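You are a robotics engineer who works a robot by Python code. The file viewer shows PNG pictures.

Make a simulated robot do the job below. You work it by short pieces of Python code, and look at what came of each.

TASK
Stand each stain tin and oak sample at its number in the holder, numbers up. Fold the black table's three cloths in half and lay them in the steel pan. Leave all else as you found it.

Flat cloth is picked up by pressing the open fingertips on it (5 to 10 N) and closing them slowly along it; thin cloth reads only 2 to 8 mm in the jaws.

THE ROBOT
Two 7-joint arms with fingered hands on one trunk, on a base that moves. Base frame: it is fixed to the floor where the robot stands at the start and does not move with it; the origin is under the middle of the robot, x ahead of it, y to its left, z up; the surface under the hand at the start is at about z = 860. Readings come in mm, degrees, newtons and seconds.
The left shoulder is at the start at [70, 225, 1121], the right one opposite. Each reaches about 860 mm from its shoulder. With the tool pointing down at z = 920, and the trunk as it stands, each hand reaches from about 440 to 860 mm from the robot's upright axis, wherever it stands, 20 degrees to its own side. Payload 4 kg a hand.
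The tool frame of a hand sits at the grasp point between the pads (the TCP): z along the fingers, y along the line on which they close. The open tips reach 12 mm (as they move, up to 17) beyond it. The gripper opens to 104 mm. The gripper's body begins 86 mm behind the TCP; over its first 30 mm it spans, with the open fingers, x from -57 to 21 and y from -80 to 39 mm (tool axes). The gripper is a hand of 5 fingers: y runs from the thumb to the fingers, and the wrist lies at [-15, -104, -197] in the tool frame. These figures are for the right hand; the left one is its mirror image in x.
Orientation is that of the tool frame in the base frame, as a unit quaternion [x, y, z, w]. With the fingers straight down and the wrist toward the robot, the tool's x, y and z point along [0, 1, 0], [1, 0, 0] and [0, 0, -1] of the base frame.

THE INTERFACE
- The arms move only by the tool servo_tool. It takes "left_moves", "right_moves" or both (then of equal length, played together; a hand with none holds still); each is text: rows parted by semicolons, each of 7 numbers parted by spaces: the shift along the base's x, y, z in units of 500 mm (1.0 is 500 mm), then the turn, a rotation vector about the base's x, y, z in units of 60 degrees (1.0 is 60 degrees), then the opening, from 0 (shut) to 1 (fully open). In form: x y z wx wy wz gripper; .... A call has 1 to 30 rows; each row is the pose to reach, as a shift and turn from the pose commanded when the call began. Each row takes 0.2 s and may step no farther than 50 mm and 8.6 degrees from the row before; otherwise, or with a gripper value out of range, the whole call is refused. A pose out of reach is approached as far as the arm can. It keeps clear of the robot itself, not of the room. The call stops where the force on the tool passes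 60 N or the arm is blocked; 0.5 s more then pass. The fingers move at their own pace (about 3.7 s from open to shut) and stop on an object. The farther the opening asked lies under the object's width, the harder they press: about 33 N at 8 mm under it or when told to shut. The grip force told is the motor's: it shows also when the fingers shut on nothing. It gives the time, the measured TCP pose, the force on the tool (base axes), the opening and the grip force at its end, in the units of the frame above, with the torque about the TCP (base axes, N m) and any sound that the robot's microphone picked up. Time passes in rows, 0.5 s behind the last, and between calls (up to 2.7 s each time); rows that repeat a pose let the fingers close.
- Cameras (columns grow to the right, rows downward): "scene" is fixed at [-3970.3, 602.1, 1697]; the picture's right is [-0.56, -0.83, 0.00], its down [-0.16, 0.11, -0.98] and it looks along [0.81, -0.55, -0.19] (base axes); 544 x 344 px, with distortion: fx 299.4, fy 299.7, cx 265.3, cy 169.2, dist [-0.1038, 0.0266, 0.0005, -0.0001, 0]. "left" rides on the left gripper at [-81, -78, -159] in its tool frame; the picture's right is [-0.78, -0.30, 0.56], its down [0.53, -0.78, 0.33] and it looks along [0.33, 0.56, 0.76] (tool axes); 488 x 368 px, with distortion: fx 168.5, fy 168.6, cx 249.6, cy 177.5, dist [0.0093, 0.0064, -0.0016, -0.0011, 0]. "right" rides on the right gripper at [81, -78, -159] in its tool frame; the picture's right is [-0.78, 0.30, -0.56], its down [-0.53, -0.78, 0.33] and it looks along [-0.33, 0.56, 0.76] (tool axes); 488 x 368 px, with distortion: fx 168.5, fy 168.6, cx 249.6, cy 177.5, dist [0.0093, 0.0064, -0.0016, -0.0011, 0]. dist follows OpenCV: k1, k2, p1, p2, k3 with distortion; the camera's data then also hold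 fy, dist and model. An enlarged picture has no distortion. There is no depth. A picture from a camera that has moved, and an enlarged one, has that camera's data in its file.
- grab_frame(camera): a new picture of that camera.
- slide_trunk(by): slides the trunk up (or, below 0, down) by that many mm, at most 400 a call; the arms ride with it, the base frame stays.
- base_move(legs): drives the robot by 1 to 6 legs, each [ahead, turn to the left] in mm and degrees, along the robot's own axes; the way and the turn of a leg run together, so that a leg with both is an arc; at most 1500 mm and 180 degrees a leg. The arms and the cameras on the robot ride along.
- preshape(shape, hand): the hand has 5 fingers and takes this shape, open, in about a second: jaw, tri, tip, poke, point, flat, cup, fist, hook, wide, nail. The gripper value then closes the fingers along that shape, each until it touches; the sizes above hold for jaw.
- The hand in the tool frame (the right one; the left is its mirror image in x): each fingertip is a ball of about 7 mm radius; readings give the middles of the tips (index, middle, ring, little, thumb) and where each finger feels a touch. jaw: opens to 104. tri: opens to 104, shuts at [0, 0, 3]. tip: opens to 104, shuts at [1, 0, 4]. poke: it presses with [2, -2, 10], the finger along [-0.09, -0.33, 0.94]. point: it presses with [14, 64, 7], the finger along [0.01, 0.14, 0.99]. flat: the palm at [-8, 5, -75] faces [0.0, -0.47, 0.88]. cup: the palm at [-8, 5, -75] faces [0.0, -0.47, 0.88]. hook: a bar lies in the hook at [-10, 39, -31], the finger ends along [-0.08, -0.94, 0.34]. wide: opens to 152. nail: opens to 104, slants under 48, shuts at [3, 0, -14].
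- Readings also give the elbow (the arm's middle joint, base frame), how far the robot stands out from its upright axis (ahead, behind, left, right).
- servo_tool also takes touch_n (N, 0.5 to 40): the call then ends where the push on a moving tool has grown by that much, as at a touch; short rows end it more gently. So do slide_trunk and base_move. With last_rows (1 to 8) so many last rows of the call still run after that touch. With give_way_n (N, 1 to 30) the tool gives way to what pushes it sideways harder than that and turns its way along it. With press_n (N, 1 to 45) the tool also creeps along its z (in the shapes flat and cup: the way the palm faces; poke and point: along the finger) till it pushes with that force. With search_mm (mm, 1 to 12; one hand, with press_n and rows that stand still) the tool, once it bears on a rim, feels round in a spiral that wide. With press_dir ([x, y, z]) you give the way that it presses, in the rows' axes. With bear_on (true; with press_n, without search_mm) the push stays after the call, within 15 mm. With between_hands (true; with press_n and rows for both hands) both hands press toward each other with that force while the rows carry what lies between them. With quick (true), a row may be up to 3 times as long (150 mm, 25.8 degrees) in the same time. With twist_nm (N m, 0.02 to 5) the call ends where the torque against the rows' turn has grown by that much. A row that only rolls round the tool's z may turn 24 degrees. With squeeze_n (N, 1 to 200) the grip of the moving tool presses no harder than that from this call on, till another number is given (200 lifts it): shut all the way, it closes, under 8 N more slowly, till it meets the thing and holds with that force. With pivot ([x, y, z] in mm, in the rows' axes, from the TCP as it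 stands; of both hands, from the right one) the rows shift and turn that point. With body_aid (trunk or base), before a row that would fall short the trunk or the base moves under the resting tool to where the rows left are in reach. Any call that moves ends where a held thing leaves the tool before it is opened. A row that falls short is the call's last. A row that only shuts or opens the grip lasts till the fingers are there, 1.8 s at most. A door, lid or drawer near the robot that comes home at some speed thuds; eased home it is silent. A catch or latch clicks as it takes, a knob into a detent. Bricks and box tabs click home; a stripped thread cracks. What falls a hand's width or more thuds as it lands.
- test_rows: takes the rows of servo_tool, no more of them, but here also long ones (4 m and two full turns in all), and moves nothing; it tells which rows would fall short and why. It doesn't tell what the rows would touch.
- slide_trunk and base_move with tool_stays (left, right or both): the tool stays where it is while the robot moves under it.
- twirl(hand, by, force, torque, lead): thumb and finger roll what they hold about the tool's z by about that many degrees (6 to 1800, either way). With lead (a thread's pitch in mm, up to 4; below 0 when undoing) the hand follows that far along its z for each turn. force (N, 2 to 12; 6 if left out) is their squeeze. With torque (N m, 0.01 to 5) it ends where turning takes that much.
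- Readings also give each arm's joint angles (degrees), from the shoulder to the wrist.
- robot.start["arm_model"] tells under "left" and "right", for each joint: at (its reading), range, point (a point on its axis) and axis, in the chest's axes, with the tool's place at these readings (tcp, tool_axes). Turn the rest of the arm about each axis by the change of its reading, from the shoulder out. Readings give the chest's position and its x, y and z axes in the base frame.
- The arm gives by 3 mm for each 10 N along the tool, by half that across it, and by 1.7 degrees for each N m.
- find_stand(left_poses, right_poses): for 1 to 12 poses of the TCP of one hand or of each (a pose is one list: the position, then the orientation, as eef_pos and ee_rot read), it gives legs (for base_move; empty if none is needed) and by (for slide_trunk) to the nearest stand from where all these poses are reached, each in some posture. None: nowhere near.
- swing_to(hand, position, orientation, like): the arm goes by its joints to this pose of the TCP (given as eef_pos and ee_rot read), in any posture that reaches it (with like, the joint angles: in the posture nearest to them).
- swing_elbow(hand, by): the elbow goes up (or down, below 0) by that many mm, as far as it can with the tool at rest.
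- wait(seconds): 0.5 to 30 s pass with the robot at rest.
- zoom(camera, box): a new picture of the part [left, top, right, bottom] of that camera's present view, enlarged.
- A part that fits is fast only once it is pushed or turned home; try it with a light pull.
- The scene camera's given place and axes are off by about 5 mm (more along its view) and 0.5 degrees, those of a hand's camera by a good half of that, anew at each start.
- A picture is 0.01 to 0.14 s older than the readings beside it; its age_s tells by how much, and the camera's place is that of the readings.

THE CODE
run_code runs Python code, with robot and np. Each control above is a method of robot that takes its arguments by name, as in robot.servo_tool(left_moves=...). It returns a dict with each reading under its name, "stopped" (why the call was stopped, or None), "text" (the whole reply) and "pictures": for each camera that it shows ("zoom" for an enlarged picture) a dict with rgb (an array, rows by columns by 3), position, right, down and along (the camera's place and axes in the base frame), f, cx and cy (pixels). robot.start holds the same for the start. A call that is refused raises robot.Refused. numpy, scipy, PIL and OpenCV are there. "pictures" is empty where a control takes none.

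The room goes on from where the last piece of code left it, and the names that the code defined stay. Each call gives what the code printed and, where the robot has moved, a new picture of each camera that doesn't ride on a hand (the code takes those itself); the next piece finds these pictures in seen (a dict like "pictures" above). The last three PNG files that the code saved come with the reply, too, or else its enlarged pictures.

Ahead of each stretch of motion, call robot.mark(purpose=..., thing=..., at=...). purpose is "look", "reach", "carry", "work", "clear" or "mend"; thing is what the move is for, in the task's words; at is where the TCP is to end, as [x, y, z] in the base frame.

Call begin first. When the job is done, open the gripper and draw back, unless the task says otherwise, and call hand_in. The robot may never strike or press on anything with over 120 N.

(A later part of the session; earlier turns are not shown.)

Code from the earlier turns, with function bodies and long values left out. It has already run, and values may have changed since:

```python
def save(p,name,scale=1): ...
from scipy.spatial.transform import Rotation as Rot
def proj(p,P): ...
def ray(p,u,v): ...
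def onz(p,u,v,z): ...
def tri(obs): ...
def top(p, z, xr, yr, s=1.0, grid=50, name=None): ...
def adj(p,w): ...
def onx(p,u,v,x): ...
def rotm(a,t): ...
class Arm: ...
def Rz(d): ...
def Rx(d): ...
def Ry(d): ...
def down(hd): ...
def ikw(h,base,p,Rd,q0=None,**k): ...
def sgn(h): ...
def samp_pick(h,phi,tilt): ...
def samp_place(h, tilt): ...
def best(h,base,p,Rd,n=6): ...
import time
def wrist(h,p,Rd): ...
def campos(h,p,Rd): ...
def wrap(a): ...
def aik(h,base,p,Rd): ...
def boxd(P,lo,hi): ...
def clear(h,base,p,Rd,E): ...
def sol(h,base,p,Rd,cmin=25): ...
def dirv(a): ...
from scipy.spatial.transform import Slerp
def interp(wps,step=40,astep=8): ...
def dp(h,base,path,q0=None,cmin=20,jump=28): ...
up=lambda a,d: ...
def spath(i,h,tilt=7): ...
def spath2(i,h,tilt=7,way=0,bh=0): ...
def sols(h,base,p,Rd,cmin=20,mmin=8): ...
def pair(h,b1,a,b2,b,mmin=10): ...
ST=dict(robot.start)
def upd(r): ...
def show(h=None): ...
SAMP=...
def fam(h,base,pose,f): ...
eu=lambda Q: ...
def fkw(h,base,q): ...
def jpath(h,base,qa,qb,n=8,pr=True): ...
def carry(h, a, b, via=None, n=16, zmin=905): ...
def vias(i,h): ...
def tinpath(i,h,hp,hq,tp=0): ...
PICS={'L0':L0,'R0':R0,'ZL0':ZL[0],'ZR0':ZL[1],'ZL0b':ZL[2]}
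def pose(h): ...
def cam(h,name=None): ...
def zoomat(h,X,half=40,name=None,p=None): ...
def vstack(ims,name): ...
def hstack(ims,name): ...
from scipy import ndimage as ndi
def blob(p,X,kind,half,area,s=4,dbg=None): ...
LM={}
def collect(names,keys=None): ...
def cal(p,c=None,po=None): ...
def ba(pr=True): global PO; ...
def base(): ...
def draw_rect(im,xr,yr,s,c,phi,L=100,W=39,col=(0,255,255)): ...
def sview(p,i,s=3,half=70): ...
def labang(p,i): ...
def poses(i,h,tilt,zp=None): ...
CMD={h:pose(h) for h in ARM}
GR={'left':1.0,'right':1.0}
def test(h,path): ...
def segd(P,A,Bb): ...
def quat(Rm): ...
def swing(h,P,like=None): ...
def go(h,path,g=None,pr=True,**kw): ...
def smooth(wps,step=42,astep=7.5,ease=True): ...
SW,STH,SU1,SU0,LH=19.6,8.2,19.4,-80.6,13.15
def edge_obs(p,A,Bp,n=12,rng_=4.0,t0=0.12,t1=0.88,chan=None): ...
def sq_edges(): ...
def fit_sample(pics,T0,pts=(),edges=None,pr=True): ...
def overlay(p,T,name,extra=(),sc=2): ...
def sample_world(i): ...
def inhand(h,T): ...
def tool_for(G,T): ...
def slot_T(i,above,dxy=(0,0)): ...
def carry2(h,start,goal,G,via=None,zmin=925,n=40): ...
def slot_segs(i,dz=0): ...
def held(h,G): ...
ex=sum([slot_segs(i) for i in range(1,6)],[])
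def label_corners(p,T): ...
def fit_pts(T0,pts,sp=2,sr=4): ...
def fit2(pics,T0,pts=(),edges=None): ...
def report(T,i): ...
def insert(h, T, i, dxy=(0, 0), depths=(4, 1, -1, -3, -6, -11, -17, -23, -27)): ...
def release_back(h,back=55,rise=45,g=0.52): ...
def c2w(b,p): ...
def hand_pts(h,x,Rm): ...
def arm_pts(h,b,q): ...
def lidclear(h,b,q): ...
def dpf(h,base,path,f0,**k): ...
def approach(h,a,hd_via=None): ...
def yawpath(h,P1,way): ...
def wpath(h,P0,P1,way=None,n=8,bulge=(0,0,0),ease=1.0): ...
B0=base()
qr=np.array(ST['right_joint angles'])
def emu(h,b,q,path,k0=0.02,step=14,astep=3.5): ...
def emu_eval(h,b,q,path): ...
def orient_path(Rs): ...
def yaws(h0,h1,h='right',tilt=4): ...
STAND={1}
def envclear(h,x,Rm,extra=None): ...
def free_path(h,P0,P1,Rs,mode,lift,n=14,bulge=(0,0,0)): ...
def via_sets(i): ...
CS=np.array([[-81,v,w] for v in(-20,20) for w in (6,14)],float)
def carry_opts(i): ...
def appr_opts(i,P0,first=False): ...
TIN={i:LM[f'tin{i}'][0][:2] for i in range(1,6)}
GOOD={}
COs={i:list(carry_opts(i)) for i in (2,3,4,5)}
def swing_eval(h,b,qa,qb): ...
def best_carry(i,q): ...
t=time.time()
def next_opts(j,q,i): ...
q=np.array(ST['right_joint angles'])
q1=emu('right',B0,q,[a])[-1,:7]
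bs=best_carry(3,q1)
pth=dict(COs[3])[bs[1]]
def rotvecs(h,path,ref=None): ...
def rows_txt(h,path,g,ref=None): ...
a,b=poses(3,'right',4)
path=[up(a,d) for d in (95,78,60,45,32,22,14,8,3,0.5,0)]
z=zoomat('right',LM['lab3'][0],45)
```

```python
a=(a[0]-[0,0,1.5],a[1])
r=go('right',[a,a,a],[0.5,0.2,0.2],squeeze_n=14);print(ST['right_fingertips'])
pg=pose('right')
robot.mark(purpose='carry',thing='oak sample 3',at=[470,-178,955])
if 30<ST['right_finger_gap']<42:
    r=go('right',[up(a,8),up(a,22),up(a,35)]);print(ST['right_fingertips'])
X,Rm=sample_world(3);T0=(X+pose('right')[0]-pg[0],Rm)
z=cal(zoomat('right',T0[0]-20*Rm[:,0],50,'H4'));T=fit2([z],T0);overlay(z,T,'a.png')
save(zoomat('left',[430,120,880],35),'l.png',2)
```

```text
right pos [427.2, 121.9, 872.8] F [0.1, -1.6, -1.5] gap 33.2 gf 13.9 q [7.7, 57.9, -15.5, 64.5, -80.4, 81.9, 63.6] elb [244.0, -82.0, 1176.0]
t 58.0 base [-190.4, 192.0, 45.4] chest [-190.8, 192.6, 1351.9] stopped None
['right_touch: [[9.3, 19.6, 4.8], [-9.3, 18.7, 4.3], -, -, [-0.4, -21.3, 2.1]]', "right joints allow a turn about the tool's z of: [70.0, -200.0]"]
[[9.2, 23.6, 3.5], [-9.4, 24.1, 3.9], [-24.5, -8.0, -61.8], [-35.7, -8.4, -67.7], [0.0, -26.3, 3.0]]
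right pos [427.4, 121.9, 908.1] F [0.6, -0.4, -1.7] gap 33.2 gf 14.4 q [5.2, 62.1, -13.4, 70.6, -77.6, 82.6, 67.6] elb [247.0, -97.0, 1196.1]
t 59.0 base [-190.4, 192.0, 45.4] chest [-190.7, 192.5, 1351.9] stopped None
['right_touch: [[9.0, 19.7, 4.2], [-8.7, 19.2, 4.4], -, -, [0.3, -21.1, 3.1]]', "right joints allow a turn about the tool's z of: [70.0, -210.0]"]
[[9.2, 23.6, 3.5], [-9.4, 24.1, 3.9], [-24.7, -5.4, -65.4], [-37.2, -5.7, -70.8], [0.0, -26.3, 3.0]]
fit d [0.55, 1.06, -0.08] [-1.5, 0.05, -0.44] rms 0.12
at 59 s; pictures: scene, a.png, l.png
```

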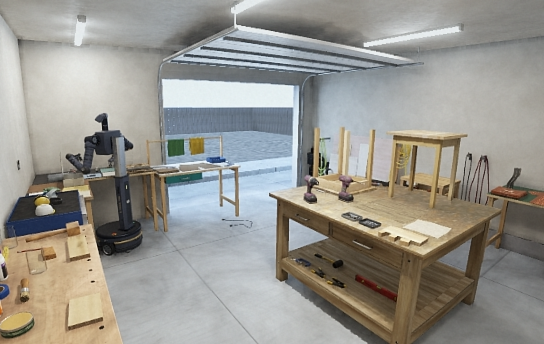

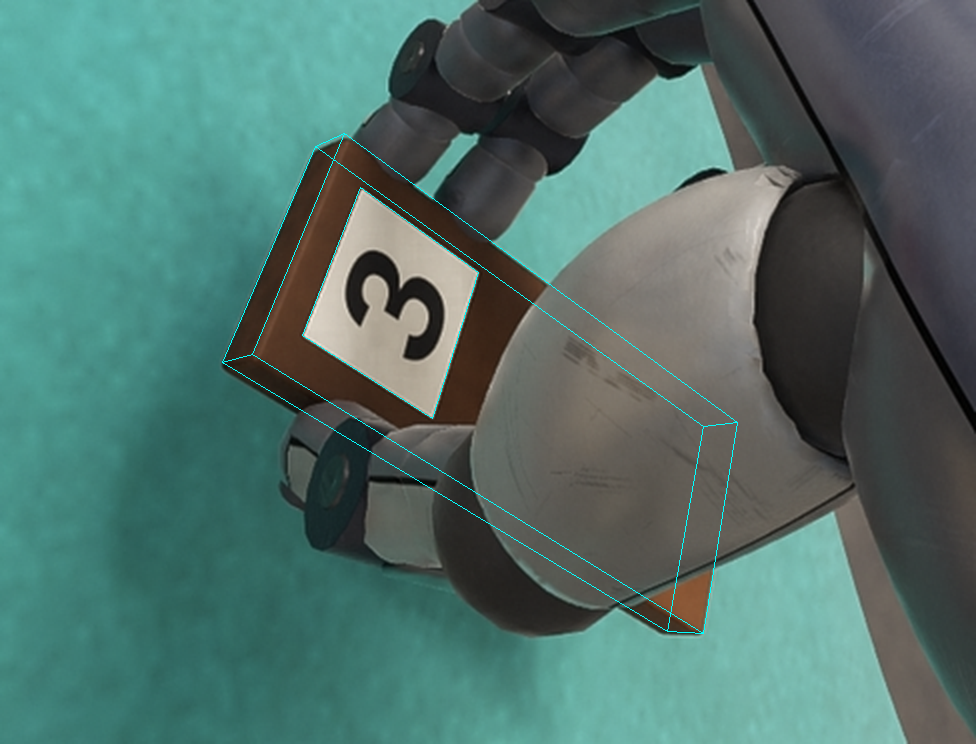

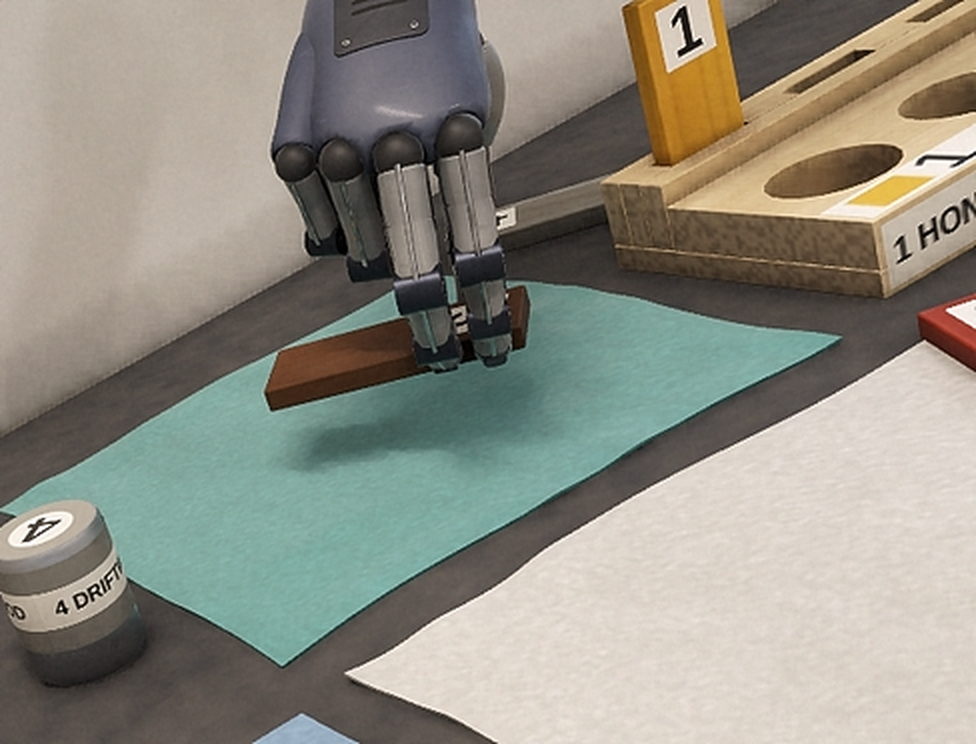

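```python
def smooth(wps,step=42,astep=7.5,ease=True,nmin=0):
    d=interp(wps,step=2,astep=0.4);P=np.array([p for p,_ in d]);Rs=Rot.from_matrix(np.array([r for _,r in d]))
    if len(P)>30:
        Pp=np.r_[2*P[0]-P[25:0:-1],P,2*P[-1]-P[-2:-27:-1]];P=ndi.gaussian_filter1d(Pp,5,axis=0)[25:-25];P[0]=d[0][0];P[-1]=d[-1][0]
    da=np.degrees((Rs[1:]*Rs[:-1].inv()).magnitude())
    ds=np.maximum(np.linalg.norm(np.diff(P,axis=0),axis=1)/step,da/astep);s=np.r_[0,np.cumsum(ds+1e-9)]
    n=max(nmin,int(np.ceil(s[-1]+(1.0 if ease else 0))));w=np.ones(n)
    if ease and n>2: w[0]=0.6;w[-1]=0.4
    if w.sum()<s[-1]: w=np.r_[w[:1],1,w[1:]]
    t=np.cumsum(w)/w.sum()*s[-1];t[-1]=s[-1];sl=Slerp(s,Rs)
    return [(np.array([np.interp(x,s,P[:,k]) for k in range(3)]),sl(x).as_matrix()) for x in t]
def plan_carry(i,G,opts,h='right',hover=10):
    goal=tool_for(G,slot_T(i,hover));q=np.array(ST[h+'_joint angles']);B=base();res=[]
    Cs=np.array([G[0]+G[1]@[u,v,w] for u in (SU0,-40) for v in(-SW,SW) for w in (0,-STH)])
    for nm,v in opts:
        for mode in (0,0.3,0.6):
            for lift in (20,40,70,100):
                pth=free_path(h,CMD[h],up(goal,14),v,mode,lift,n=20)
                ec=min(envclear(h,*P,extra=Cs) for P in pth[1:])
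                if ec<19: continue
                e=emu_eval(h,B,q,pth+[goal,up(goal,-38)])
                if e['ok']: res.append((e['len']+15*max(0,14-e['mg'])+5*max(0,30-e['cl'])+lift*.3,nm,mode,lift,ec,e,pth+[goal]))
                break
    res.sort(key=lambda r:r[0])
    for r in res[:4]: print(round(r[0]),r[1:4],'env',round(r[4]),'mg',round(r[5]['mg']),'cl',round(r[5]['cl']),r[5]['q'].round())
    return res
G=inhand('right',T);res=plan_carry(3,G,via_sets(3))
path=smooth([CMD['right']]+res[0][6],astep=8.2);rv=rotvecs('right',path);print(len(path),np.linalg.norm(np.diff(rv,axis=0),axis=1).round(1))
print(test('right',path[:30]))
for p,Rm in path[::3]: print(p,p+Rm@(G[0]+G[1]@[SU0,0,0]),campos('right',p,Rm),wrist('right',p,Rm))
```

```text
537 ('30/0', 0, 100) env 23 mg 3 cl 66 [  43.    7.  131.   86. -106.   44.  143.]
559 ('30/0', 0.3, 70) env 20 mg 1 cl 55 [  42.    6.  130.   86. -105.   43.  143.]
603 ('30/0', 0.6, 100) env 23 mg 0 cl 59 [  42.    6.  131.   86. -106.   44.  143.]
32 [ 7.9  7.9  7.9  7.9  7.9  7.9  7.9  7.9  7.9  7.9  7.9  7.9  8.   8.3  8.8  8.8  8.9  8.9  9.   9.1  9.2  9.3  9.4  9.6  9.8 10.  10.2 10.5 10.8 11.2  1.5]
every row is in reach
[428.2 116.3 917. ] [489.6 170.2 912.2] [ 412.1   -3.1 1070. ] [ 498.9   39.6 1114.8]
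[432.2  87.2 960.2] [510.2 111.6 955.4] [ 369.2  -15.6 1113.2] [ 465.9  -11.6 1158. ]
[436.2  58.  995.8] [517.4  48.8 991. ] [ 337.1  -10.6 1148.8] [ 427.1  -46.  1193.6]
[ 440.2   28.8 1023.9] [ 510.8  -12.4 1019. ] [ 321.9    6.1 1176.8] [ 389.9  -62.7 1221.6]
[ 444.3   -0.6 1044.5] [ 492.3  -66.7 1039.3] [ 326.2   25.3 1197.2] [ 360.6  -65.5 1241.4]
[ 448.5  -30.6 1057.6] [ 474.1 -106.7 1041.7] [ 324.7    4.4 1203.8] [ 323.4  -99.  1229.9]
[ 452.5  -59.8 1062.6] [ 461.1 -134.  1029.1] [ 315.6  -26.5 1197.1] [ 283.8 -128.2 1192.6]
[ 456.5  -89.  1060.1] [ 452.8 -152.2 1008.3] [ 309.   -50.6 1181.3] [ 254.5 -134.6 1144.6]
[ 460.5 -118.1 1050. ] [ 451.3 -163.4  982.4] [ 306.7  -68.8 1158.7] [ 241.2 -122.3 1093.7]
[ 464.6 -147.3 1032.4] [ 457.6 -170.5  954.2] [ 309.8  -83.  1131.5] [ 246.9  -98.2 1046.8]
[ 468.5 -176.  1005.7] [ 471.1 -176.9  923.9] [ 318.4  -95.3 1099.9] [ 271.1  -71.  1007.4]
at 59 s; pictures: scene
```

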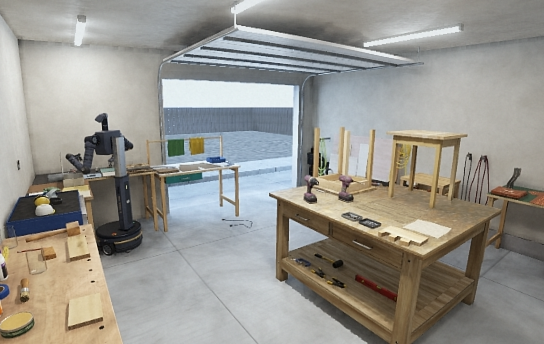

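```python
def plan_carry(i,G,opts,h='right',hover=10,bulges=((0,0,0),(-40,0,0),(-40,-30,0),(30,-30,0)),emin=19):
    goal=tool_for(G,slot_T(i,hover));q=np.array(ST[h+'_joint angles']);B=base();res=[]
    Cs=np.array([G[0]+G[1]@[u,v,w] for u in (SU0,-40) for v in(-SW,SW) for w in (0,-STH)])
    for nm,v in opts:
      for bl in bulges:
        for mode in (0,0.3,0.6):
            for lift in (20,40,70,100,130):
                pth=free_path(h,CMD[h],up(goal,14),v,mode,lift,n=20,bulge=bl)
                ec=min(envclear(h,*P,extra=Cs) for P in pth[1:])
                if ec<emin: continue
                e=emu_eval(h,B,q,pth+[goal,up(goal,-38)])
                if e['ok']: res.append((e['len']+15*max(0,14-e['mg'])+5*max(0,30-e['cl'])+lift*.3,nm,mode,(lift,bl),ec,e,pth+[goal]))
                break
    res.sort(key=lambda r:r[0])
    for r in res[:5]: print(round(r[0]),r[1:4],'env',round(r[4]),'mg',round(r[5]['mg']),'cl',round(r[5]['cl']),r[5]['q'].round())
    return res
hd=wrap(SAMP[3][1]-90)
res=plan_carry(3,G,[(str(hv),yaws(hd,hv)[1:]) for hv in (100,90,75,60)])
path=smooth([CMD['right']]+res[0][6],astep=8.2);rv=rotvecs('right',path);print(len(path),np.linalg.norm(np.diff(rv,axis=0),axis=1).round(1))
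print(test('right',path[:30]))
for p,Rm in path[::3]: print(p,p+Rm@(G[0]+G[1]@[SU0,0,0]),campos('right',p,Rm),wrist('right',p,Rm))
```

```text
237 ('75', 0.6, (20, (30, -30, 0))) env 23 mg 17 cl 36 [  9.  -6.  89.  86. -46.   7. 123.]
250 ('75', 0.6, (20, (0, 0, 0))) env 20 mg 17 cl 36 [ 10.  -6.  90.  86. -52.   8. 127.]
286 ('75', 0.3, (70, (0, 0, 0))) env 23 mg 17 cl 36 [ 10.  -6.  90.  86. -52.   8. 127.]
301 ('75', 0.3, (100, (30, -30, 0))) env 23 mg 17 cl 36 [ 10.  -6.  90.  86. -52.   8. 127.]
315 ('75', 0, (100, (0, 0, 0))) env 23 mg 17 cl 36 [ 10.  -6.  90.  86. -53.   8. 128.]
30 [8.  8.  8.  8.  8.  8.  7.8 8.1 8.2 8.2 8.2 8.3 8.3 8.3 8.3 8.3 8.4 8.4 8.4 8.5 8.5 8.6 8.6 8.7 8.8 9.  9.1 9.3 1.3]
every row is in reach
[431.1 119.3 910.5] [492.6 173.1 905.7] [ 415.    -0.2 1063.5] [ 501.8   42.5 1108.3]
[451.4 101.7 924.3] [529.5 125.8 919.5] [ 388.    -0.8 1077.3] [ 484.7    2.8 1122.1]
[472.5  76.5 937.2] [553.6  66.7 932.4] [ 372.8    8.8 1090.2] [ 462.6  -27.4 1135. ]
[491.7  65.4 949.7] [564.7  29.3 941.3] [ 367.7    8.6 1088.8] [ 437.5  -64.  1123.8]
[511.   55.2 961.5] [571.2   2.9 942.9] [ 364.8    1.4 1078.4] [ 407.9  -95.4 1090.8]
[527.8  30.4 987.4] [571.9 -30.1 954.4] [ 363.    -7.9 1083.9] [ 375.6 -112.5 1067.7]
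[ 536.9   -8.3 1010.5] [564.7 -67.5 961.2] [ 360.5  -21.2 1092. ] [ 344.2 -116.1 1046.1]
[ 534.   -57.1 1024.5] [ 548.  -105.9  960.2] [ 355.   -39.4 1099.1] [ 316.4 -108.5 1027.7]
[ 516.7 -110.3 1026.2] [ 521.6 -141.1  950.5] [ 344.5  -61.7 1103. ] [ 294.   -93.7 1014.7]
[ 484.4 -160.6 1013.9] [ 486.7 -169.3  932.5] [ 327.2  -86.6 1101.8] [ 277.3  -76.4 1008.1]
at 59 s; pictures: scene
```

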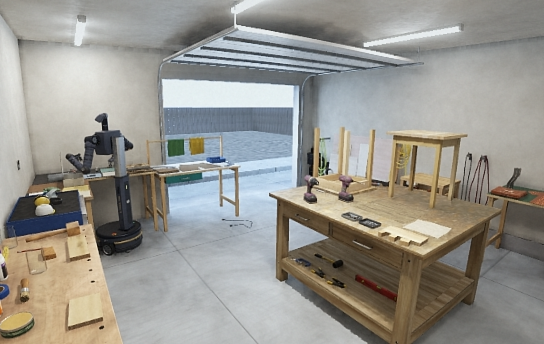

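```python
def _line(a,b,n,r0,r1): return [np.r_[np.array(a)+(np.array(b)-np.array(a))*t,r0+(r1-r0)*t] for t in np.linspace(0,1,n)]
HS=np.array(_line([0,-30,3],[3,-52,-35],4,9,13)+_line([3,-52,-35],[0,-48,-100],4,17,22)+_line([9,30,3],[9,52,-35],4,8,11)+_line([-9,30,3],[-9,52,-35],4,8,11)
  +_line([9,52,-35],[10,25,-75],3,11,13)+_line([-9,52,-35],[-12,25,-75],3,11,13)+_line([-28,-5,-55],[-30,35,-45],3,11,12)+_line([-44,-5,-58],[-46,30,-52],3,11,12)
  +_line([-42,20,-75],[-38,-45,-125],4,16,20)+_line([-15,20,-78],[-15,-45,-125],4,16,24)+_line([8,20,-78],[4,-45,-125],4,16,20)
  +_line([-15,-60,-138],[-15,-104,-197],3,40,46)+_line([20,-85,-165],[88,-88,-170],4,14,24),float)
def envclear(h,x,Rm,extra=None,skip=()):
    H=x+(HS[:,:3]*[sgn(h),1,1])@Rm.T;rad=HS[:,3]
    if extra is not None: H=np.r_[H,x+extra@Rm.T];rad=np.r_[rad,np.zeros(len(extra))]
    c=[boxd(H,[358,-357,0],[460,2,891]),boxd(H,[458,-357,0],[495,2,901]),688-H[:,0],H[:,2]-860]
    c+=[boxd(H,[470,LM[f'slot{i}'][0][1]-20,0],[483,LM[f'slot{i}'][0][1]+20,972]) for i in STAND]
    c+=[np.hypot(np.maximum(np.linalg.norm(H[:,:2]-TIN[i],axis=1)-22,0),np.maximum(H[:,2]-TINZ.get(i,917),0)) for i in TIN if i not in skip]
    return (np.minimum.reduce(c)-rad).min()
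TINZ={}
print([round(envclear('right',*P)) for P in path])
res=plan_carry(3,G,[(str(hv),yaws(hd,hv)[1:]) for hv in (90,80,70)],emin=20)
path=smooth([CMD['right']]+res[0][6],astep=8.2);rv=rotvecs('right',path);print(len(path),np.linalg.norm(np.diff(rv,axis=0),axis=1).max())
print([round(envclear('right',*P)) for P in path])
```

```text
[39, 43, 48, 52, 44, 35, 27, 21, 19, 17, 16, 14, 10, 9, 7, 5, 4, 6, 9, 14, 18, 21, 24, 27, 32, 38, 46, 56, 62, 48]
244 ('80', 0.6, (20, (0, 0, 0))) env 23 mg 17 cl 36 [  9.  -6.  89.  86. -47.   7. 123.]
244 ('80', 0.6, (40, (30, -30, 0))) env 22 mg 17 cl 36 [ 10.  -6.  89.  86. -48.   7. 124.]
261 ('70', 0.6, (20, (0, 0, 0))) env 21 mg 17 cl 36 [ 10.  -6.  90.  86. -52.   8. 127.]
278 ('80', 0.3, (70, (0, 0, 0))) env 23 mg 17 cl 36 [ 10.  -6.  90.  86. -52.   8. 127.]
287 ('70', 0.6, (70, (30, -30, 0))) env 23 mg 17 cl 36 [ 10.  -6.  90.  86. -52.   8. 127.]
30 9.10229083662527
[39, 43, 48, 52, 57, 58, 54, 53, 55, 54, 53, 51, 49, 46, 41, 38, 37, 34, 29, 26, 26, 27, 30, 32, 33, 37, 45, 55, 62, 48]
at 59 s; pictures: none, as the robot has not moved
```

```python
def run(h,path,g=None,**kw):
    """run rows, in as few calls as the limits allow"""
    gl=[GR[h] if g is None else g]*len(path) if (g is None or np.isscalar(g)) else list(g)
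    while path:
        n=min(30,len(path))
        if n<len(path): n=min(n,(len(path)+1)//2 if len(path)<=60 else 30)
        try: r=go(h,path[:n],gl[:n],pr=(n==len(path)),**kw)
        except robot.Refused as e:
            print('refused',e);n=(n+1)//2;r=go(h,path[:n],gl[:n],pr=False,**kw)
        if r['stopped']: show(h);return r
        path,gl=path[n:],gl[n:]
    return r
def look_slot(h,i,G,tag):
    T0=held(h,G);o='left' if h=='right' else 'right'
    z1=cal(zoomat(h,T0[0],40));T=fit2([z1],T0);report(T,i)
    z2=zoomat(h,LM[f'slot{i}'][0]+[0,40*sgn(h),0],50,'Z'+tag);z2=cal(z2)
    z3=cal(zoomat(o,LM[f'slot{i}'][0]+[0,0,30],24,'O'+tag))
    ex=sum([slot_segs(k) for k in range(1,6)],[])
    overlay(z1,T,'a.png',ex);overlay(z2,T,'b.png',ex);overlay(z3,T,'c.png',ex)
    return T,z1,z2,z3
r=run('right',path)
T,z1,z2,z3=look_slot('right',3,G,'s3')
```

```text
right pos [468.7, -177.3, 991.3] F [-0.4, -1.0, -0.9] gap 33.2 gf 14.1 q [4.0, -6.5, 81.9, 94.2, -39.1, -2.6, 120.6] elb [24.0, 114.0, 1022.0]
t 65.6 base [-190.4, 192.0, 45.4] chest [-190.7, 192.8, 1351.4] stopped None
['right_touch: [[10.0, 19.0, 3.9], [-9.1, 19.7, 3.6], -, -, [-0.6, -20.9, 2.6]]', "right joints allow a turn about the tool's z of: [180.0, -290.0]"]
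fit d [0.09, 0.89, 0.07] [0.02, 0.99, -0.09] rms 0.09
bottom-slot [-1.5, 1.38, 9.31] rot [ 0.   1.1 -0.2]
at 66 s; pictures: scene, a.png, b.png, c.png
```

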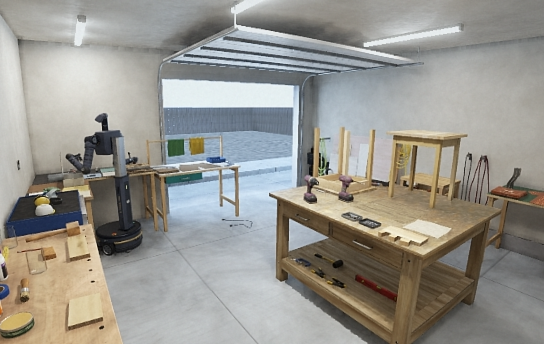

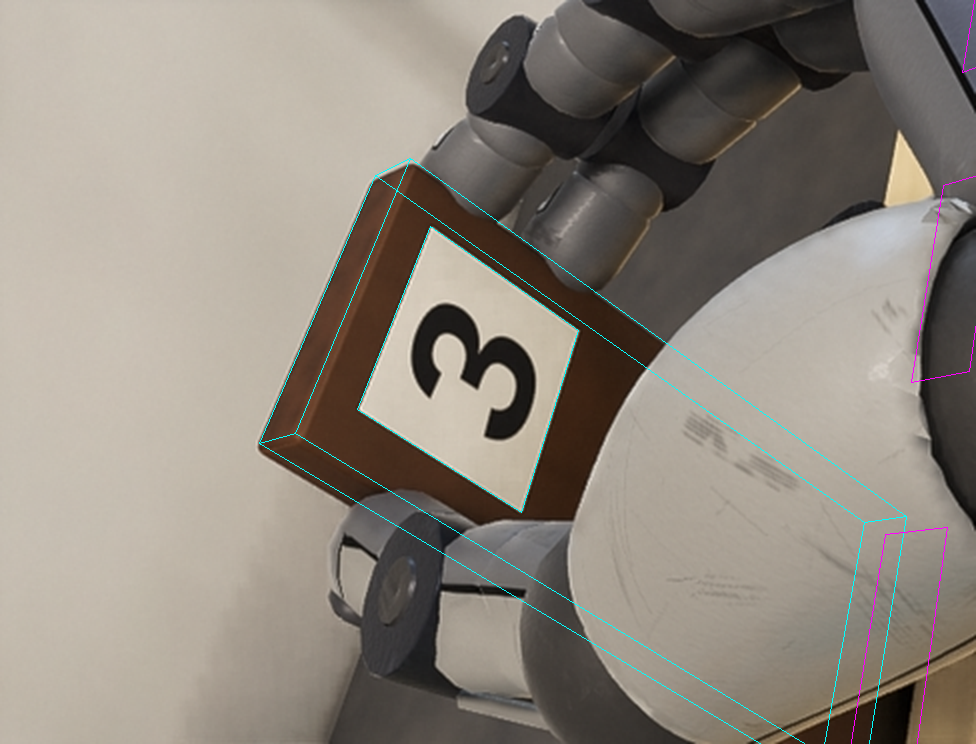

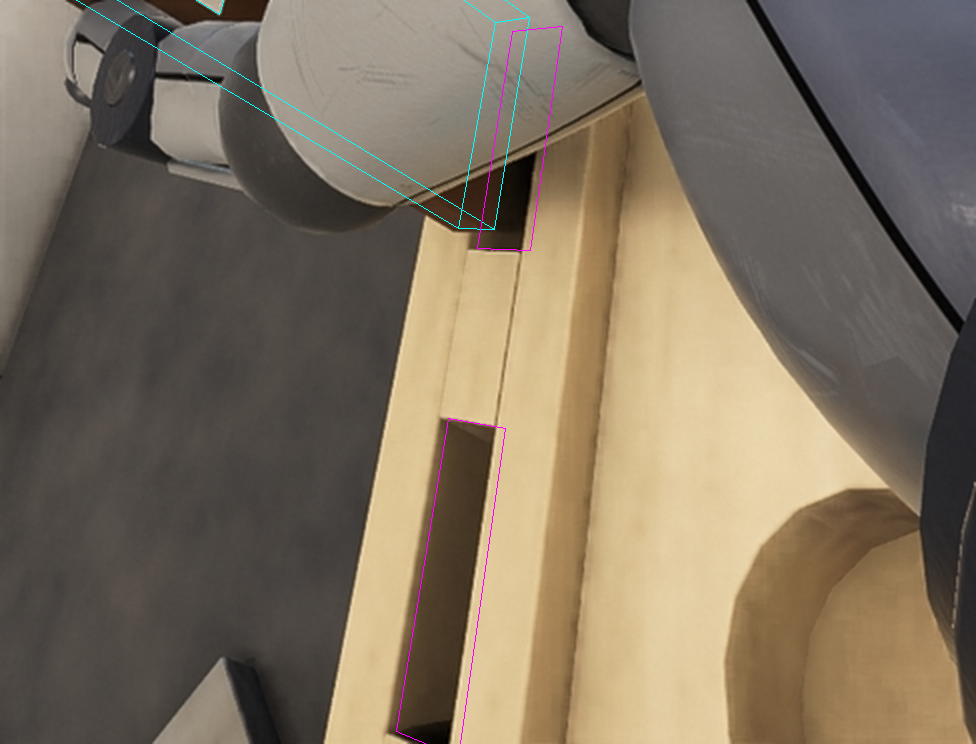

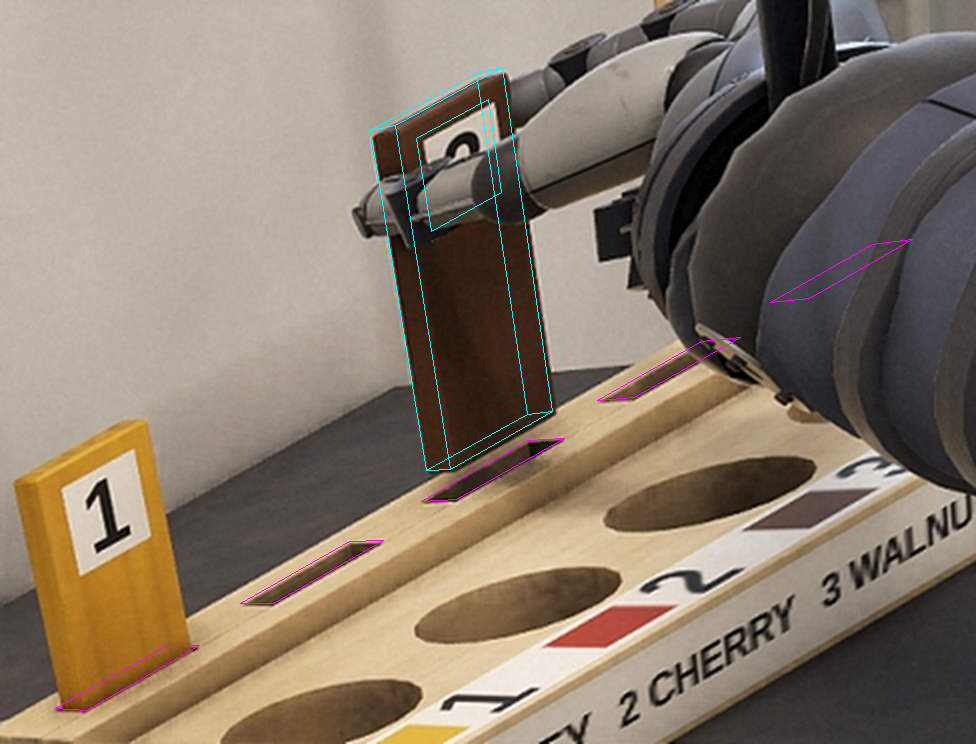

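```python
G=inhand('right',T)
r=insert('right',T,3,(1.2,-0.3),depths=(5,2,0,-2,-5,-10,-16,-22,-26))
T=held('right',G);z1=zoomat('right',T[0],40);T=fit2([cal(z1)],T);report(T,3)
z3=zoomat('left',LM['slot3'][0]+[0,0,30],24);overlay(cal(z3),T,'c.png',ex)
```

```text
right pos [470.2, -179.6, 956.7] F [-0.6, -0.2, -0.5] gap 33.2 gf 14.1 q [9.3, -5.3, 89.2, 85.6, -46.5, 8.3, 123.3] elb [48.0, 129.0, 1025.0]
t 68.0 base [-190.4, 192.0, 45.4] chest [-190.8, 192.6, 1351.1] stopped None
['right_touch: [[9.1, 18.8, 3.9], [-9.1, 19.2, 4.0], -, -, [0.3, -20.3, 3.1]]', "right joints allow a turn about the tool's z of: [180.0, -290.0]"]
fit d [-0.01, 0.0, -0.14] [-0.0, -0.04, -0.05] rms 0.04
bottom-slot [1.66, -1.07, -25.3] rot [-0.1 -0.1  0.3]
at 68 s; pictures: scene, c.png
```

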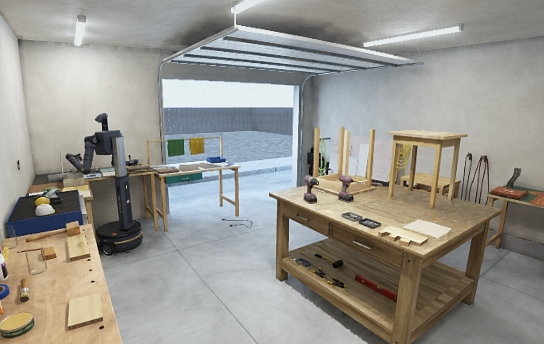

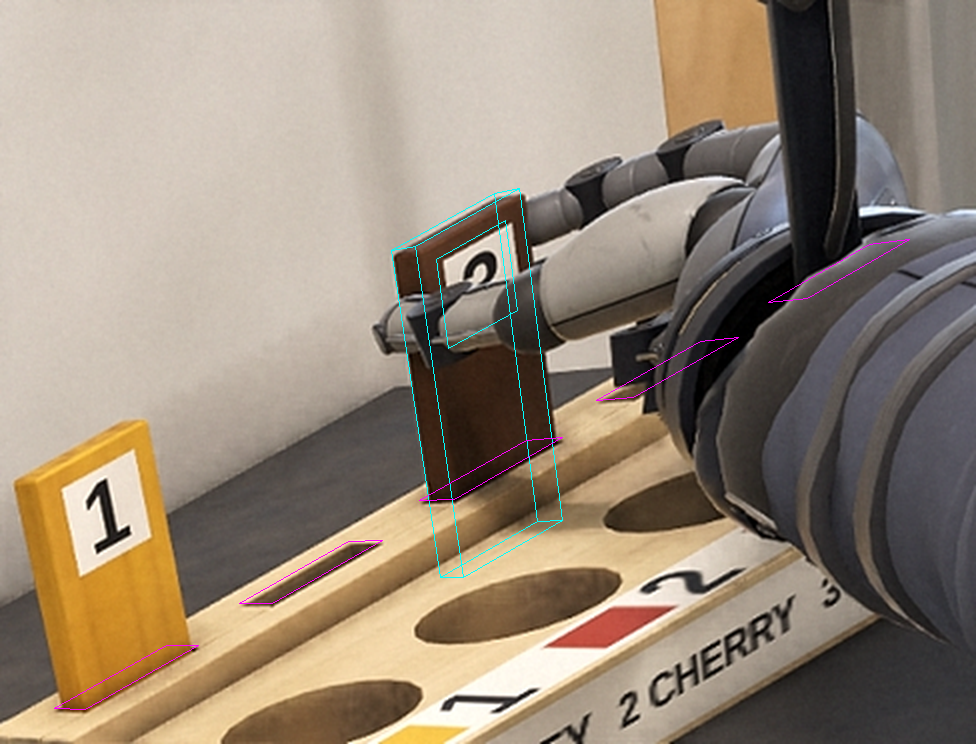

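```python
robot.mark(purpose='clear',thing='oak sample 3',at=[430,-180,1000])
r=release_back('right',back=40,rise=45,g=0.5);STAND={1,3}
B0=base()
def carry_opts(i,emin=18,vs=None,bulges=((0,0,0),(40,-30,0))):
    a,b=poses(i,'right',4);A=up(a,70 if i==4 else 35);Bq=up(b,52)
    for nm,v in vs or via_sets(i):
      for bl in bulges:
        for mode in (0,0.3,0.6):
            for lift in (20,40,70,100,130):
                pth=free_path('right',A,Bq,v,mode,lift,bulge=bl)
                if min(envclear('right',*P,extra=CS) for P in pth[1:-1])>emin: yield (nm,mode,lift,bl),[a,A]+pth+[b];break
def plan_appr(i,vs,bulges=((0,0,0),(-40,0,0),(0,40,0)),H=70,emin=18):
    a,b=poses(i,'right',4);q=np.array(ST['right_joint angles']);res=[];COs[i]=list(carry_opts(i));B=base()
    for nm,v in vs:
      for bl in bulges:
        for mode in (0,0.3,0.6):
            for lift in (0,30,60,100,140):
                pth=free_path('right',CMD['right'],up(a,H),v,mode,lift,bulge=bl,n=20)
                ec=min(envclear('right',*P) for P in pth[1:])
                if ec<emin: continue
                e=emu_eval('right',B,q,pth+[a])
                if e['ok'] and e['cl']>10: res.append([e['len']+15*max(0,12-e['mg'])+.3*lift,(nm,mode,lift,bl),ec,e,pth])
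                break
    res.sort(key=lambda r:r[0]);out=[]
    for r in res[:6]:
        bs=best_carry(i,r[3]['q'])
        print(round(r[0]),r[1],'env',round(r[2]),'mg',round(r[3]['mg']),'cl',round(r[3]['cl']),r[3]['q'].round(),'carry',None if bs is None else (round(bs[0]),bs[1],round(bs[2]['mg']),round(bs[2]['cl'])))
        if bs: out.append((r[0]+bs[0],r,bs))
    out.sort(key=lambda o:o[0]);return out
a,b=poses(4,'right',4);print([round(envclear('right',*up(a,d))) for d in (12,20,30,50,70,100)])
H=a[0]+HS[:,:3]@a[1].T;print((boxd(H,[470,-58,0],[483,-18,972])-HS[:,3]).min(),(688-H[:,0]-HS[:,3]).min())
out=plan_appr(4,[('d',[])])
```

```text
right pos [429.6, -179.6, 1001.6] F [-2.2, -2.9, -2.0] gap 51.6 gf 0.1 q [-2.2, -10.9, 80.5, 100.4, -41.4, -3.0, 128.7] elb [-19.0, 107.0, 1024.0]
t 70.7 base [-190.4, 192.0, 45.4] chest [-190.7, 192.7, 1351.1] stopped None
["right joints allow a turn about the tool's z of: [170.0, -300.0]"]
[11, 19, 29, 37, 37, 37]
40.91548389737507 36.913180819057175
188 ('d', 0.6, 30, (0, 40, 0)) env 19 mg 19 cl 21 [ 10.  39.  16.  62.  -1. -70.  61.] carry (158, ('d', 0.3, 40, (40, -30, 0)), 26, 63)
198 ('d', 0.3, 30, (0, 0, 0)) env 20 mg 22 cl 22 [  8.  45.   7.  62.   7. -69.  68.] carry (175, ('d', 0.3, 40, (40, -30, 0)), 26, 63)
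205 ('d', 0, 30, (0, 0, 0)) env 20 mg 21 cl 22 [  8.  46.   4.  62.   9. -69.  70.] carry (180, ('d', 0.3, 40, (40, -30, 0)), 26, 63)
208 ('d', 0.3, 60, (0, 40, 0)) env 32 mg 20 cl 20 [  9.  41.  12.  62.   2. -70.  64.] carry (164, ('d', 0.3, 40, (40, -30, 0)), 26, 63)
209 ('d', 0.6, 60, (0, 0, 0)) env 30 mg 23 cl 22 [  8.  44.   7.  62.   7. -69.  68.] carry (174, ('d', 0.3, 40, (40, -30, 0)), 26, 63)
214 ('d', 0, 60, (0, 40, 0)) env 35 mg 20 cl 20 [  9.  42.  10.  62.   4. -70.  65.] carry (168, ('d', 0.3, 40, (40, -30, 0)), 26, 63)
at 71 s; pictures: scene
```

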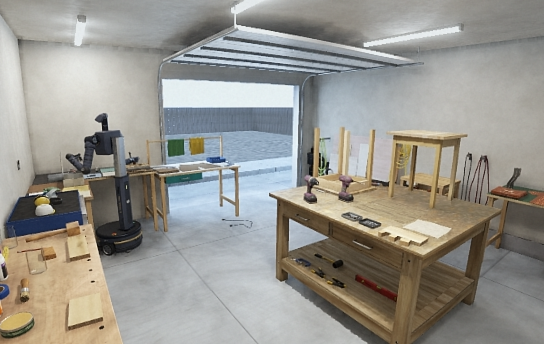

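```python
SAMP[4]=(LM['lab4'][0][:2]-31*dirv(SAMP[4][1])[:2],SAMP[4][1])
a,b=poses(4,'right',4);a[0][2]=871.3
pth=[o for o in out if o[1][1]==('d',0.3,60,(0,40,0))][0][1][4]
path=smooth([CMD['right']]+pth+[up(a,22)],astep=8)+[up(a,10),up(a,3),a]
print(len(path),test('right',path))
robot.mark(purpose='reach',thing='oak sample 4',at=[float(x) for x in a[0]])
r=run('right',path,0.5);print(ST['right_fingertips'])
z=cal(zoomat('right',LM['lab4'][0],45));T=fit2([z],sample_world(4));print(inhand('right',T)[0]);overlay(z,T,'a.png')
```

```text
18 every row is in reach
right pos [592.4, -11.3, 871.7] F [-1.0, -0.5, 0.2] gap 51.6 gf 0.1 q [8.4, 43.0, 9.3, 62.6, 4.3, -69.7, 66.7] elb [217.0, -39.0, 1117.0]
t 74.8 base [-190.4, 192.0, 45.4] chest [-191.2, 192.7, 1350.9] stopped None
['right_touch: [[12.9, 34.3, 11.4], -, -, -, [4.0, -37.9, 12.4]]', "right joints allow a turn about the tool's z of: [50.0, -100.0]"]
[[8.1, 32.5, 4.3], [-8.6, 33.3, 3.9], [-25.2, -7.3, -55.1], [-36.1, -9.3, -62.1], [0.0, -34.2, 3.4]]
fit d [-0.3, -0.5, -1.3] [0.45, 0.09, 0.03] rms 0.13
[-0.4 -0.2  4.5]
at 75 s; pictures: scene, a.png
```

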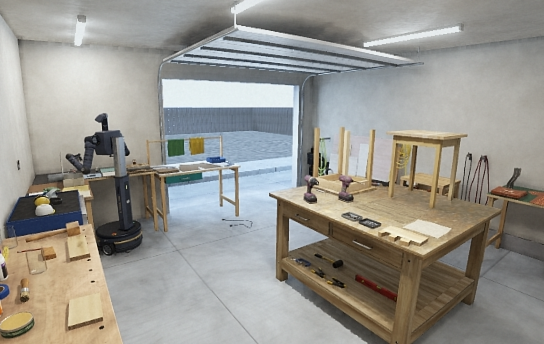

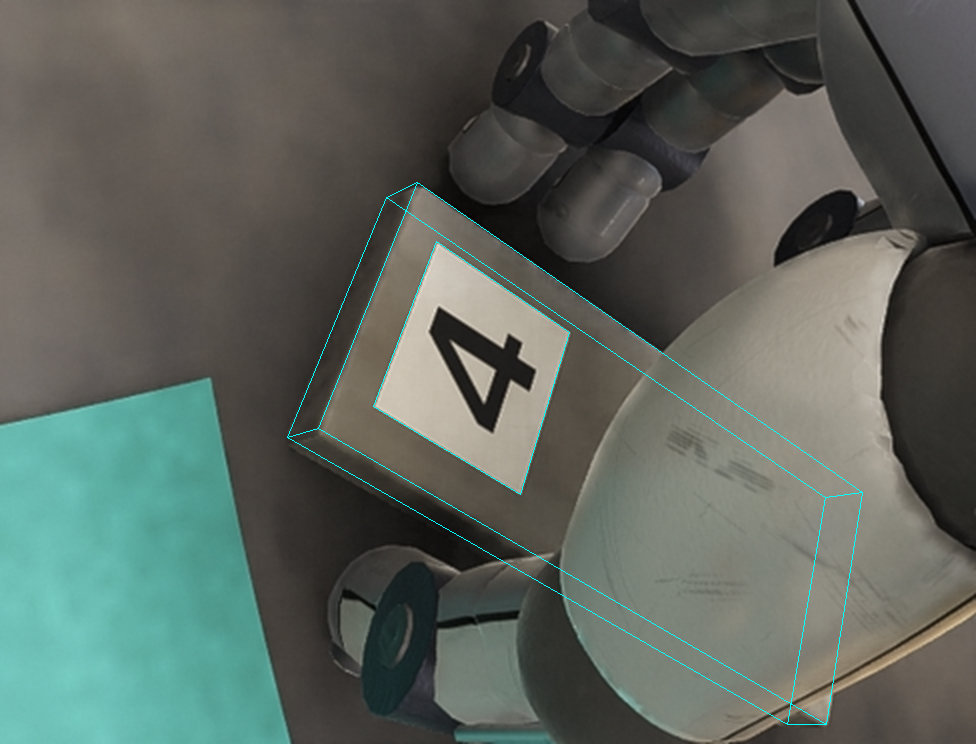

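```python
def grip_lift(i,a,H=35):
    r=go('right',[a,a],0.2,squeeze_n=14);pg=pose('right')
    robot.mark(purpose='carry',thing=f'oak sample {i}',at=[470,float(LM[f'slot{i}'][0][1]),955])
    if not 30<ST['right_finger_gap']<42: return None
    go('right',[up(a,8),up(a,22)]+([up(a,H*.75)] if H>45 else [])+[up(a,H)])
    X,Rm=sample_world(i);T0=(X+pose('right')[0]-pg[0],Rm)
    z=cal(zoomat('right',T0[0]-20*Rm[:,0],50));T=fit2([z],T0);overlay(z,T,'a.png');G=inhand('right',T);print(G[0],Rot.from_matrix(G[1]).as_euler('xyz',degrees=True))
    return G
G=grip_lift(4,a,60)
res=plan_carry(4,G,[('d',[])],emin=25,bulges=((0,0,0),(40,-30,0),(20,-60,0)))
path=smooth([CMD['right']]+res[0][6],astep=7.5);print(len(path),test('right',path))
```

```text
right pos [592.7, -11.2, 871.7] F [0.9, -2.3, 1.4] gap 34.0 gf 14.2 q [8.4, 43.0, 9.4, 62.6, 4.3, -69.7, 66.7] elb [217.0, -39.0, 1117.0]
t 76.3 base [-190.4, 192.0, 45.4] chest [-190.9, 192.6, 1350.9] stopped None
['right_touch: [[10.1, 19.6, 5.1], [-8.7, 19.8, 4.2], -, -, [1.0, -21.8, 4.0]]', "right joints allow a turn about the tool's z of: [50.0, -100.0]"]
right pos [592.1, -11.3, 931.1] F [-0.2, -0.5, -1.1] gap 34.3 gf 13.7 q [5.7, 47.1, 12.1, 72.5, 8.5, -78.7, 65.2] elb [220.0, -60.0, 1132.0]
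t 77.5 base [-190.4, 192.0, 45.4] chest [-190.8, 192.5, 1350.3] stopped None
['right_touch: [[9.2, 19.6, 3.9], [-9.1, 19.4, 3.6], -, -, [0.2, -20.5, 2.4]]', "right joints allow a turn about the tool's z of: [60.0, -110.0]"]
fit d [-1.46, 0.52, -1.27] [1.16, -0.83, -0.01] rms 0.15
[-0.6 -1.9  4.5] [-179.7    5.2   -0.3]
Traceback (most recent call last):
  File "code68", line 12, in <module>
    path=smooth([CMD['right']]+res[0][6],astep=7.5);print(len(path),test('right',path))
                               ~~~^^^
IndexError: list index out of range
at 77 s; pictures: scene, a.png
```

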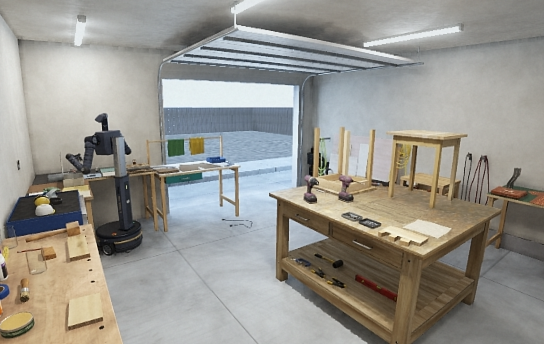

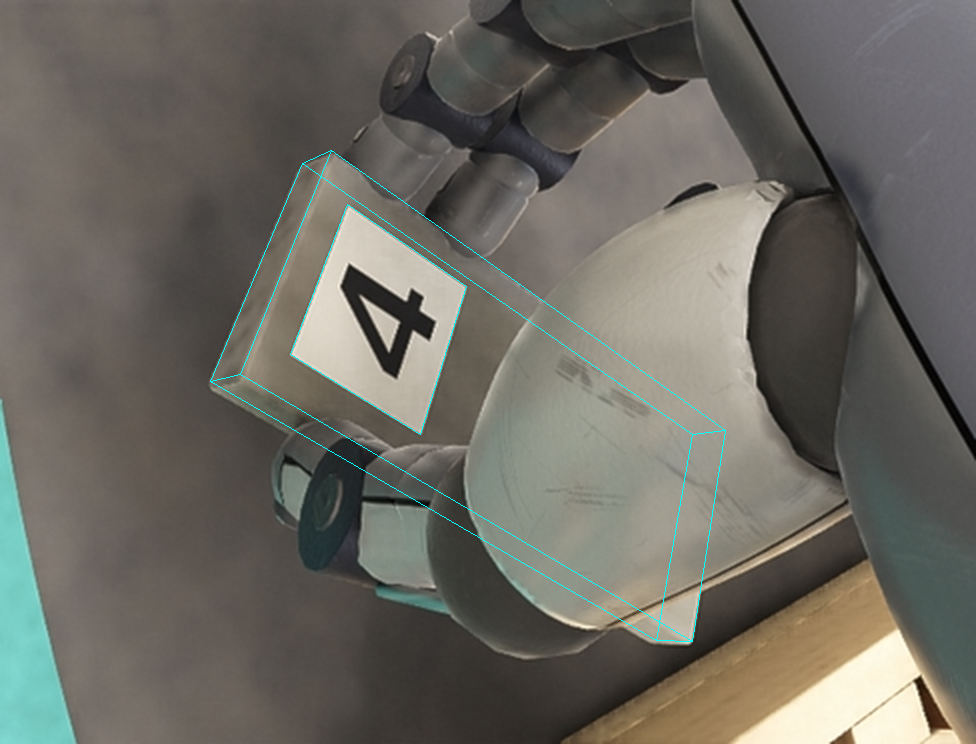

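```python
res=plan_carry(4,G,[('d',[])],emin=21,bulges=((0,0,0),(40,-30,0),(20,-60,0)))
Cs=np.array([G[0]+G[1]@[u,v,w] for u in (SU0,-60,-40,-20) for v in(-SW,0,SW) for w in (0,-STH)])
for r_ in res[:6]: print(r_[1:4],[round(envclear('right',*P,extra=Cs)) for P in r_[6]])
```

```text
162 ('d', 0.6, (40, (20, -60, 0))) env 23 mg 25 cl 61 [ -3.   3.  83.  79. -14.   4. 104.]
164 ('d', 0.3, (40, (20, -60, 0))) env 23 mg 25 cl 61 [ -3.   3.  83.  79. -11.   4. 102.]
164 ('d', 0.3, (40, (40, -30, 0))) env 21 mg 25 cl 61 [ -3.   3.  84.  79. -19.   4. 109.]
174 ('d', 0.6, (70, (40, -30, 0))) env 22 mg 25 cl 61 [ -3.   3.  84.  79. -19.   4. 109.]
191 ('d', 0, (100, (20, -60, 0))) env 23 mg 25 cl 62 [-4.  3. 82. 79. -2.  4. 93.]
('d', 0.6, (40, (20, -60, 0))) [36, 38, 39, 41, 42, 43, 42, 41, 40, 36, 32, 30, 31, 32, 31, 30, 29, 26, 25, 23, 9]
('d', 0.3, (40, (20, -60, 0))) [34, 35, 36, 37, 37, 33, 31, 30, 28, 26, 25, 25, 26, 28, 29, 29, 29, 27, 25, 23, 9]
('d', 0.3, (40, (40, -30, 0))) [38, 39, 41, 45, 49, 50, 51, 50, 48, 44, 38, 32, 27, 25, 24, 24, 21, 22, 24, 23, 9]
('d', 0.6, (70, (40, -30, 0))) [36, 35, 36, 38, 42, 46, 50, 54, 59, 59, 57, 53, 49, 44, 38, 31, 25, 22, 23, 23, 9]
('d', 0, (100, (20, -60, 0))) [42, 50, 50, 37, 31, 30, 32, 33, 34, 34, 34, 34, 34, 34, 33, 34, 34, 32, 32, 23, 9]
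('d', 0, (130, (40, -30, 0))) [39, 43, 47, 52, 58, 62, 65, 67, 69, 69, 67, 63, 57, 49, 39, 29, 22, 23, 26, 23, 9]
at 77 s; pictures: none, as the robot has not moved
```

```python
path=smooth([CMD['right']]+res[0][6],astep=7);t=test('right',path);print(len(path),t)
if t.startswith('every'):
    r=run('right',path)
    T,z1,z2,z3=look_slot('right',4,G,'s4')
```

```text
16 every row is in reach
right pos [467.1, -249.7, 991.2] F [-2.4, -1.6, -1.9] gap 33.8 gf 13.8 q [-4.9, 2.1, 81.6, 87.1, -12.9, -3.0, 105.5] elb [23.0, 43.0, 1023.0]
t 81.1 base [-190.4, 192.0, 45.4] chest [-190.3, 192.3, 1350.9] stopped None
['right_touch: [[9.9, 17.3, 3.4], [-9.3, 18.9, 3.4], -, -, [-1.5, -20.9, 3.3]]', "right joints allow a turn about the tool's z of: [190.0, -300.0]"]
fit d [-0.39, -0.43, -0.76] [-1.54, 0.74, 0.1] rms 0.1
bottom-slot [-1.65, -2.69, 8.69] rot [-1.4  0.6 -0.1]
at 81 s; pictures: scene, a.png, b.png, c.png
```

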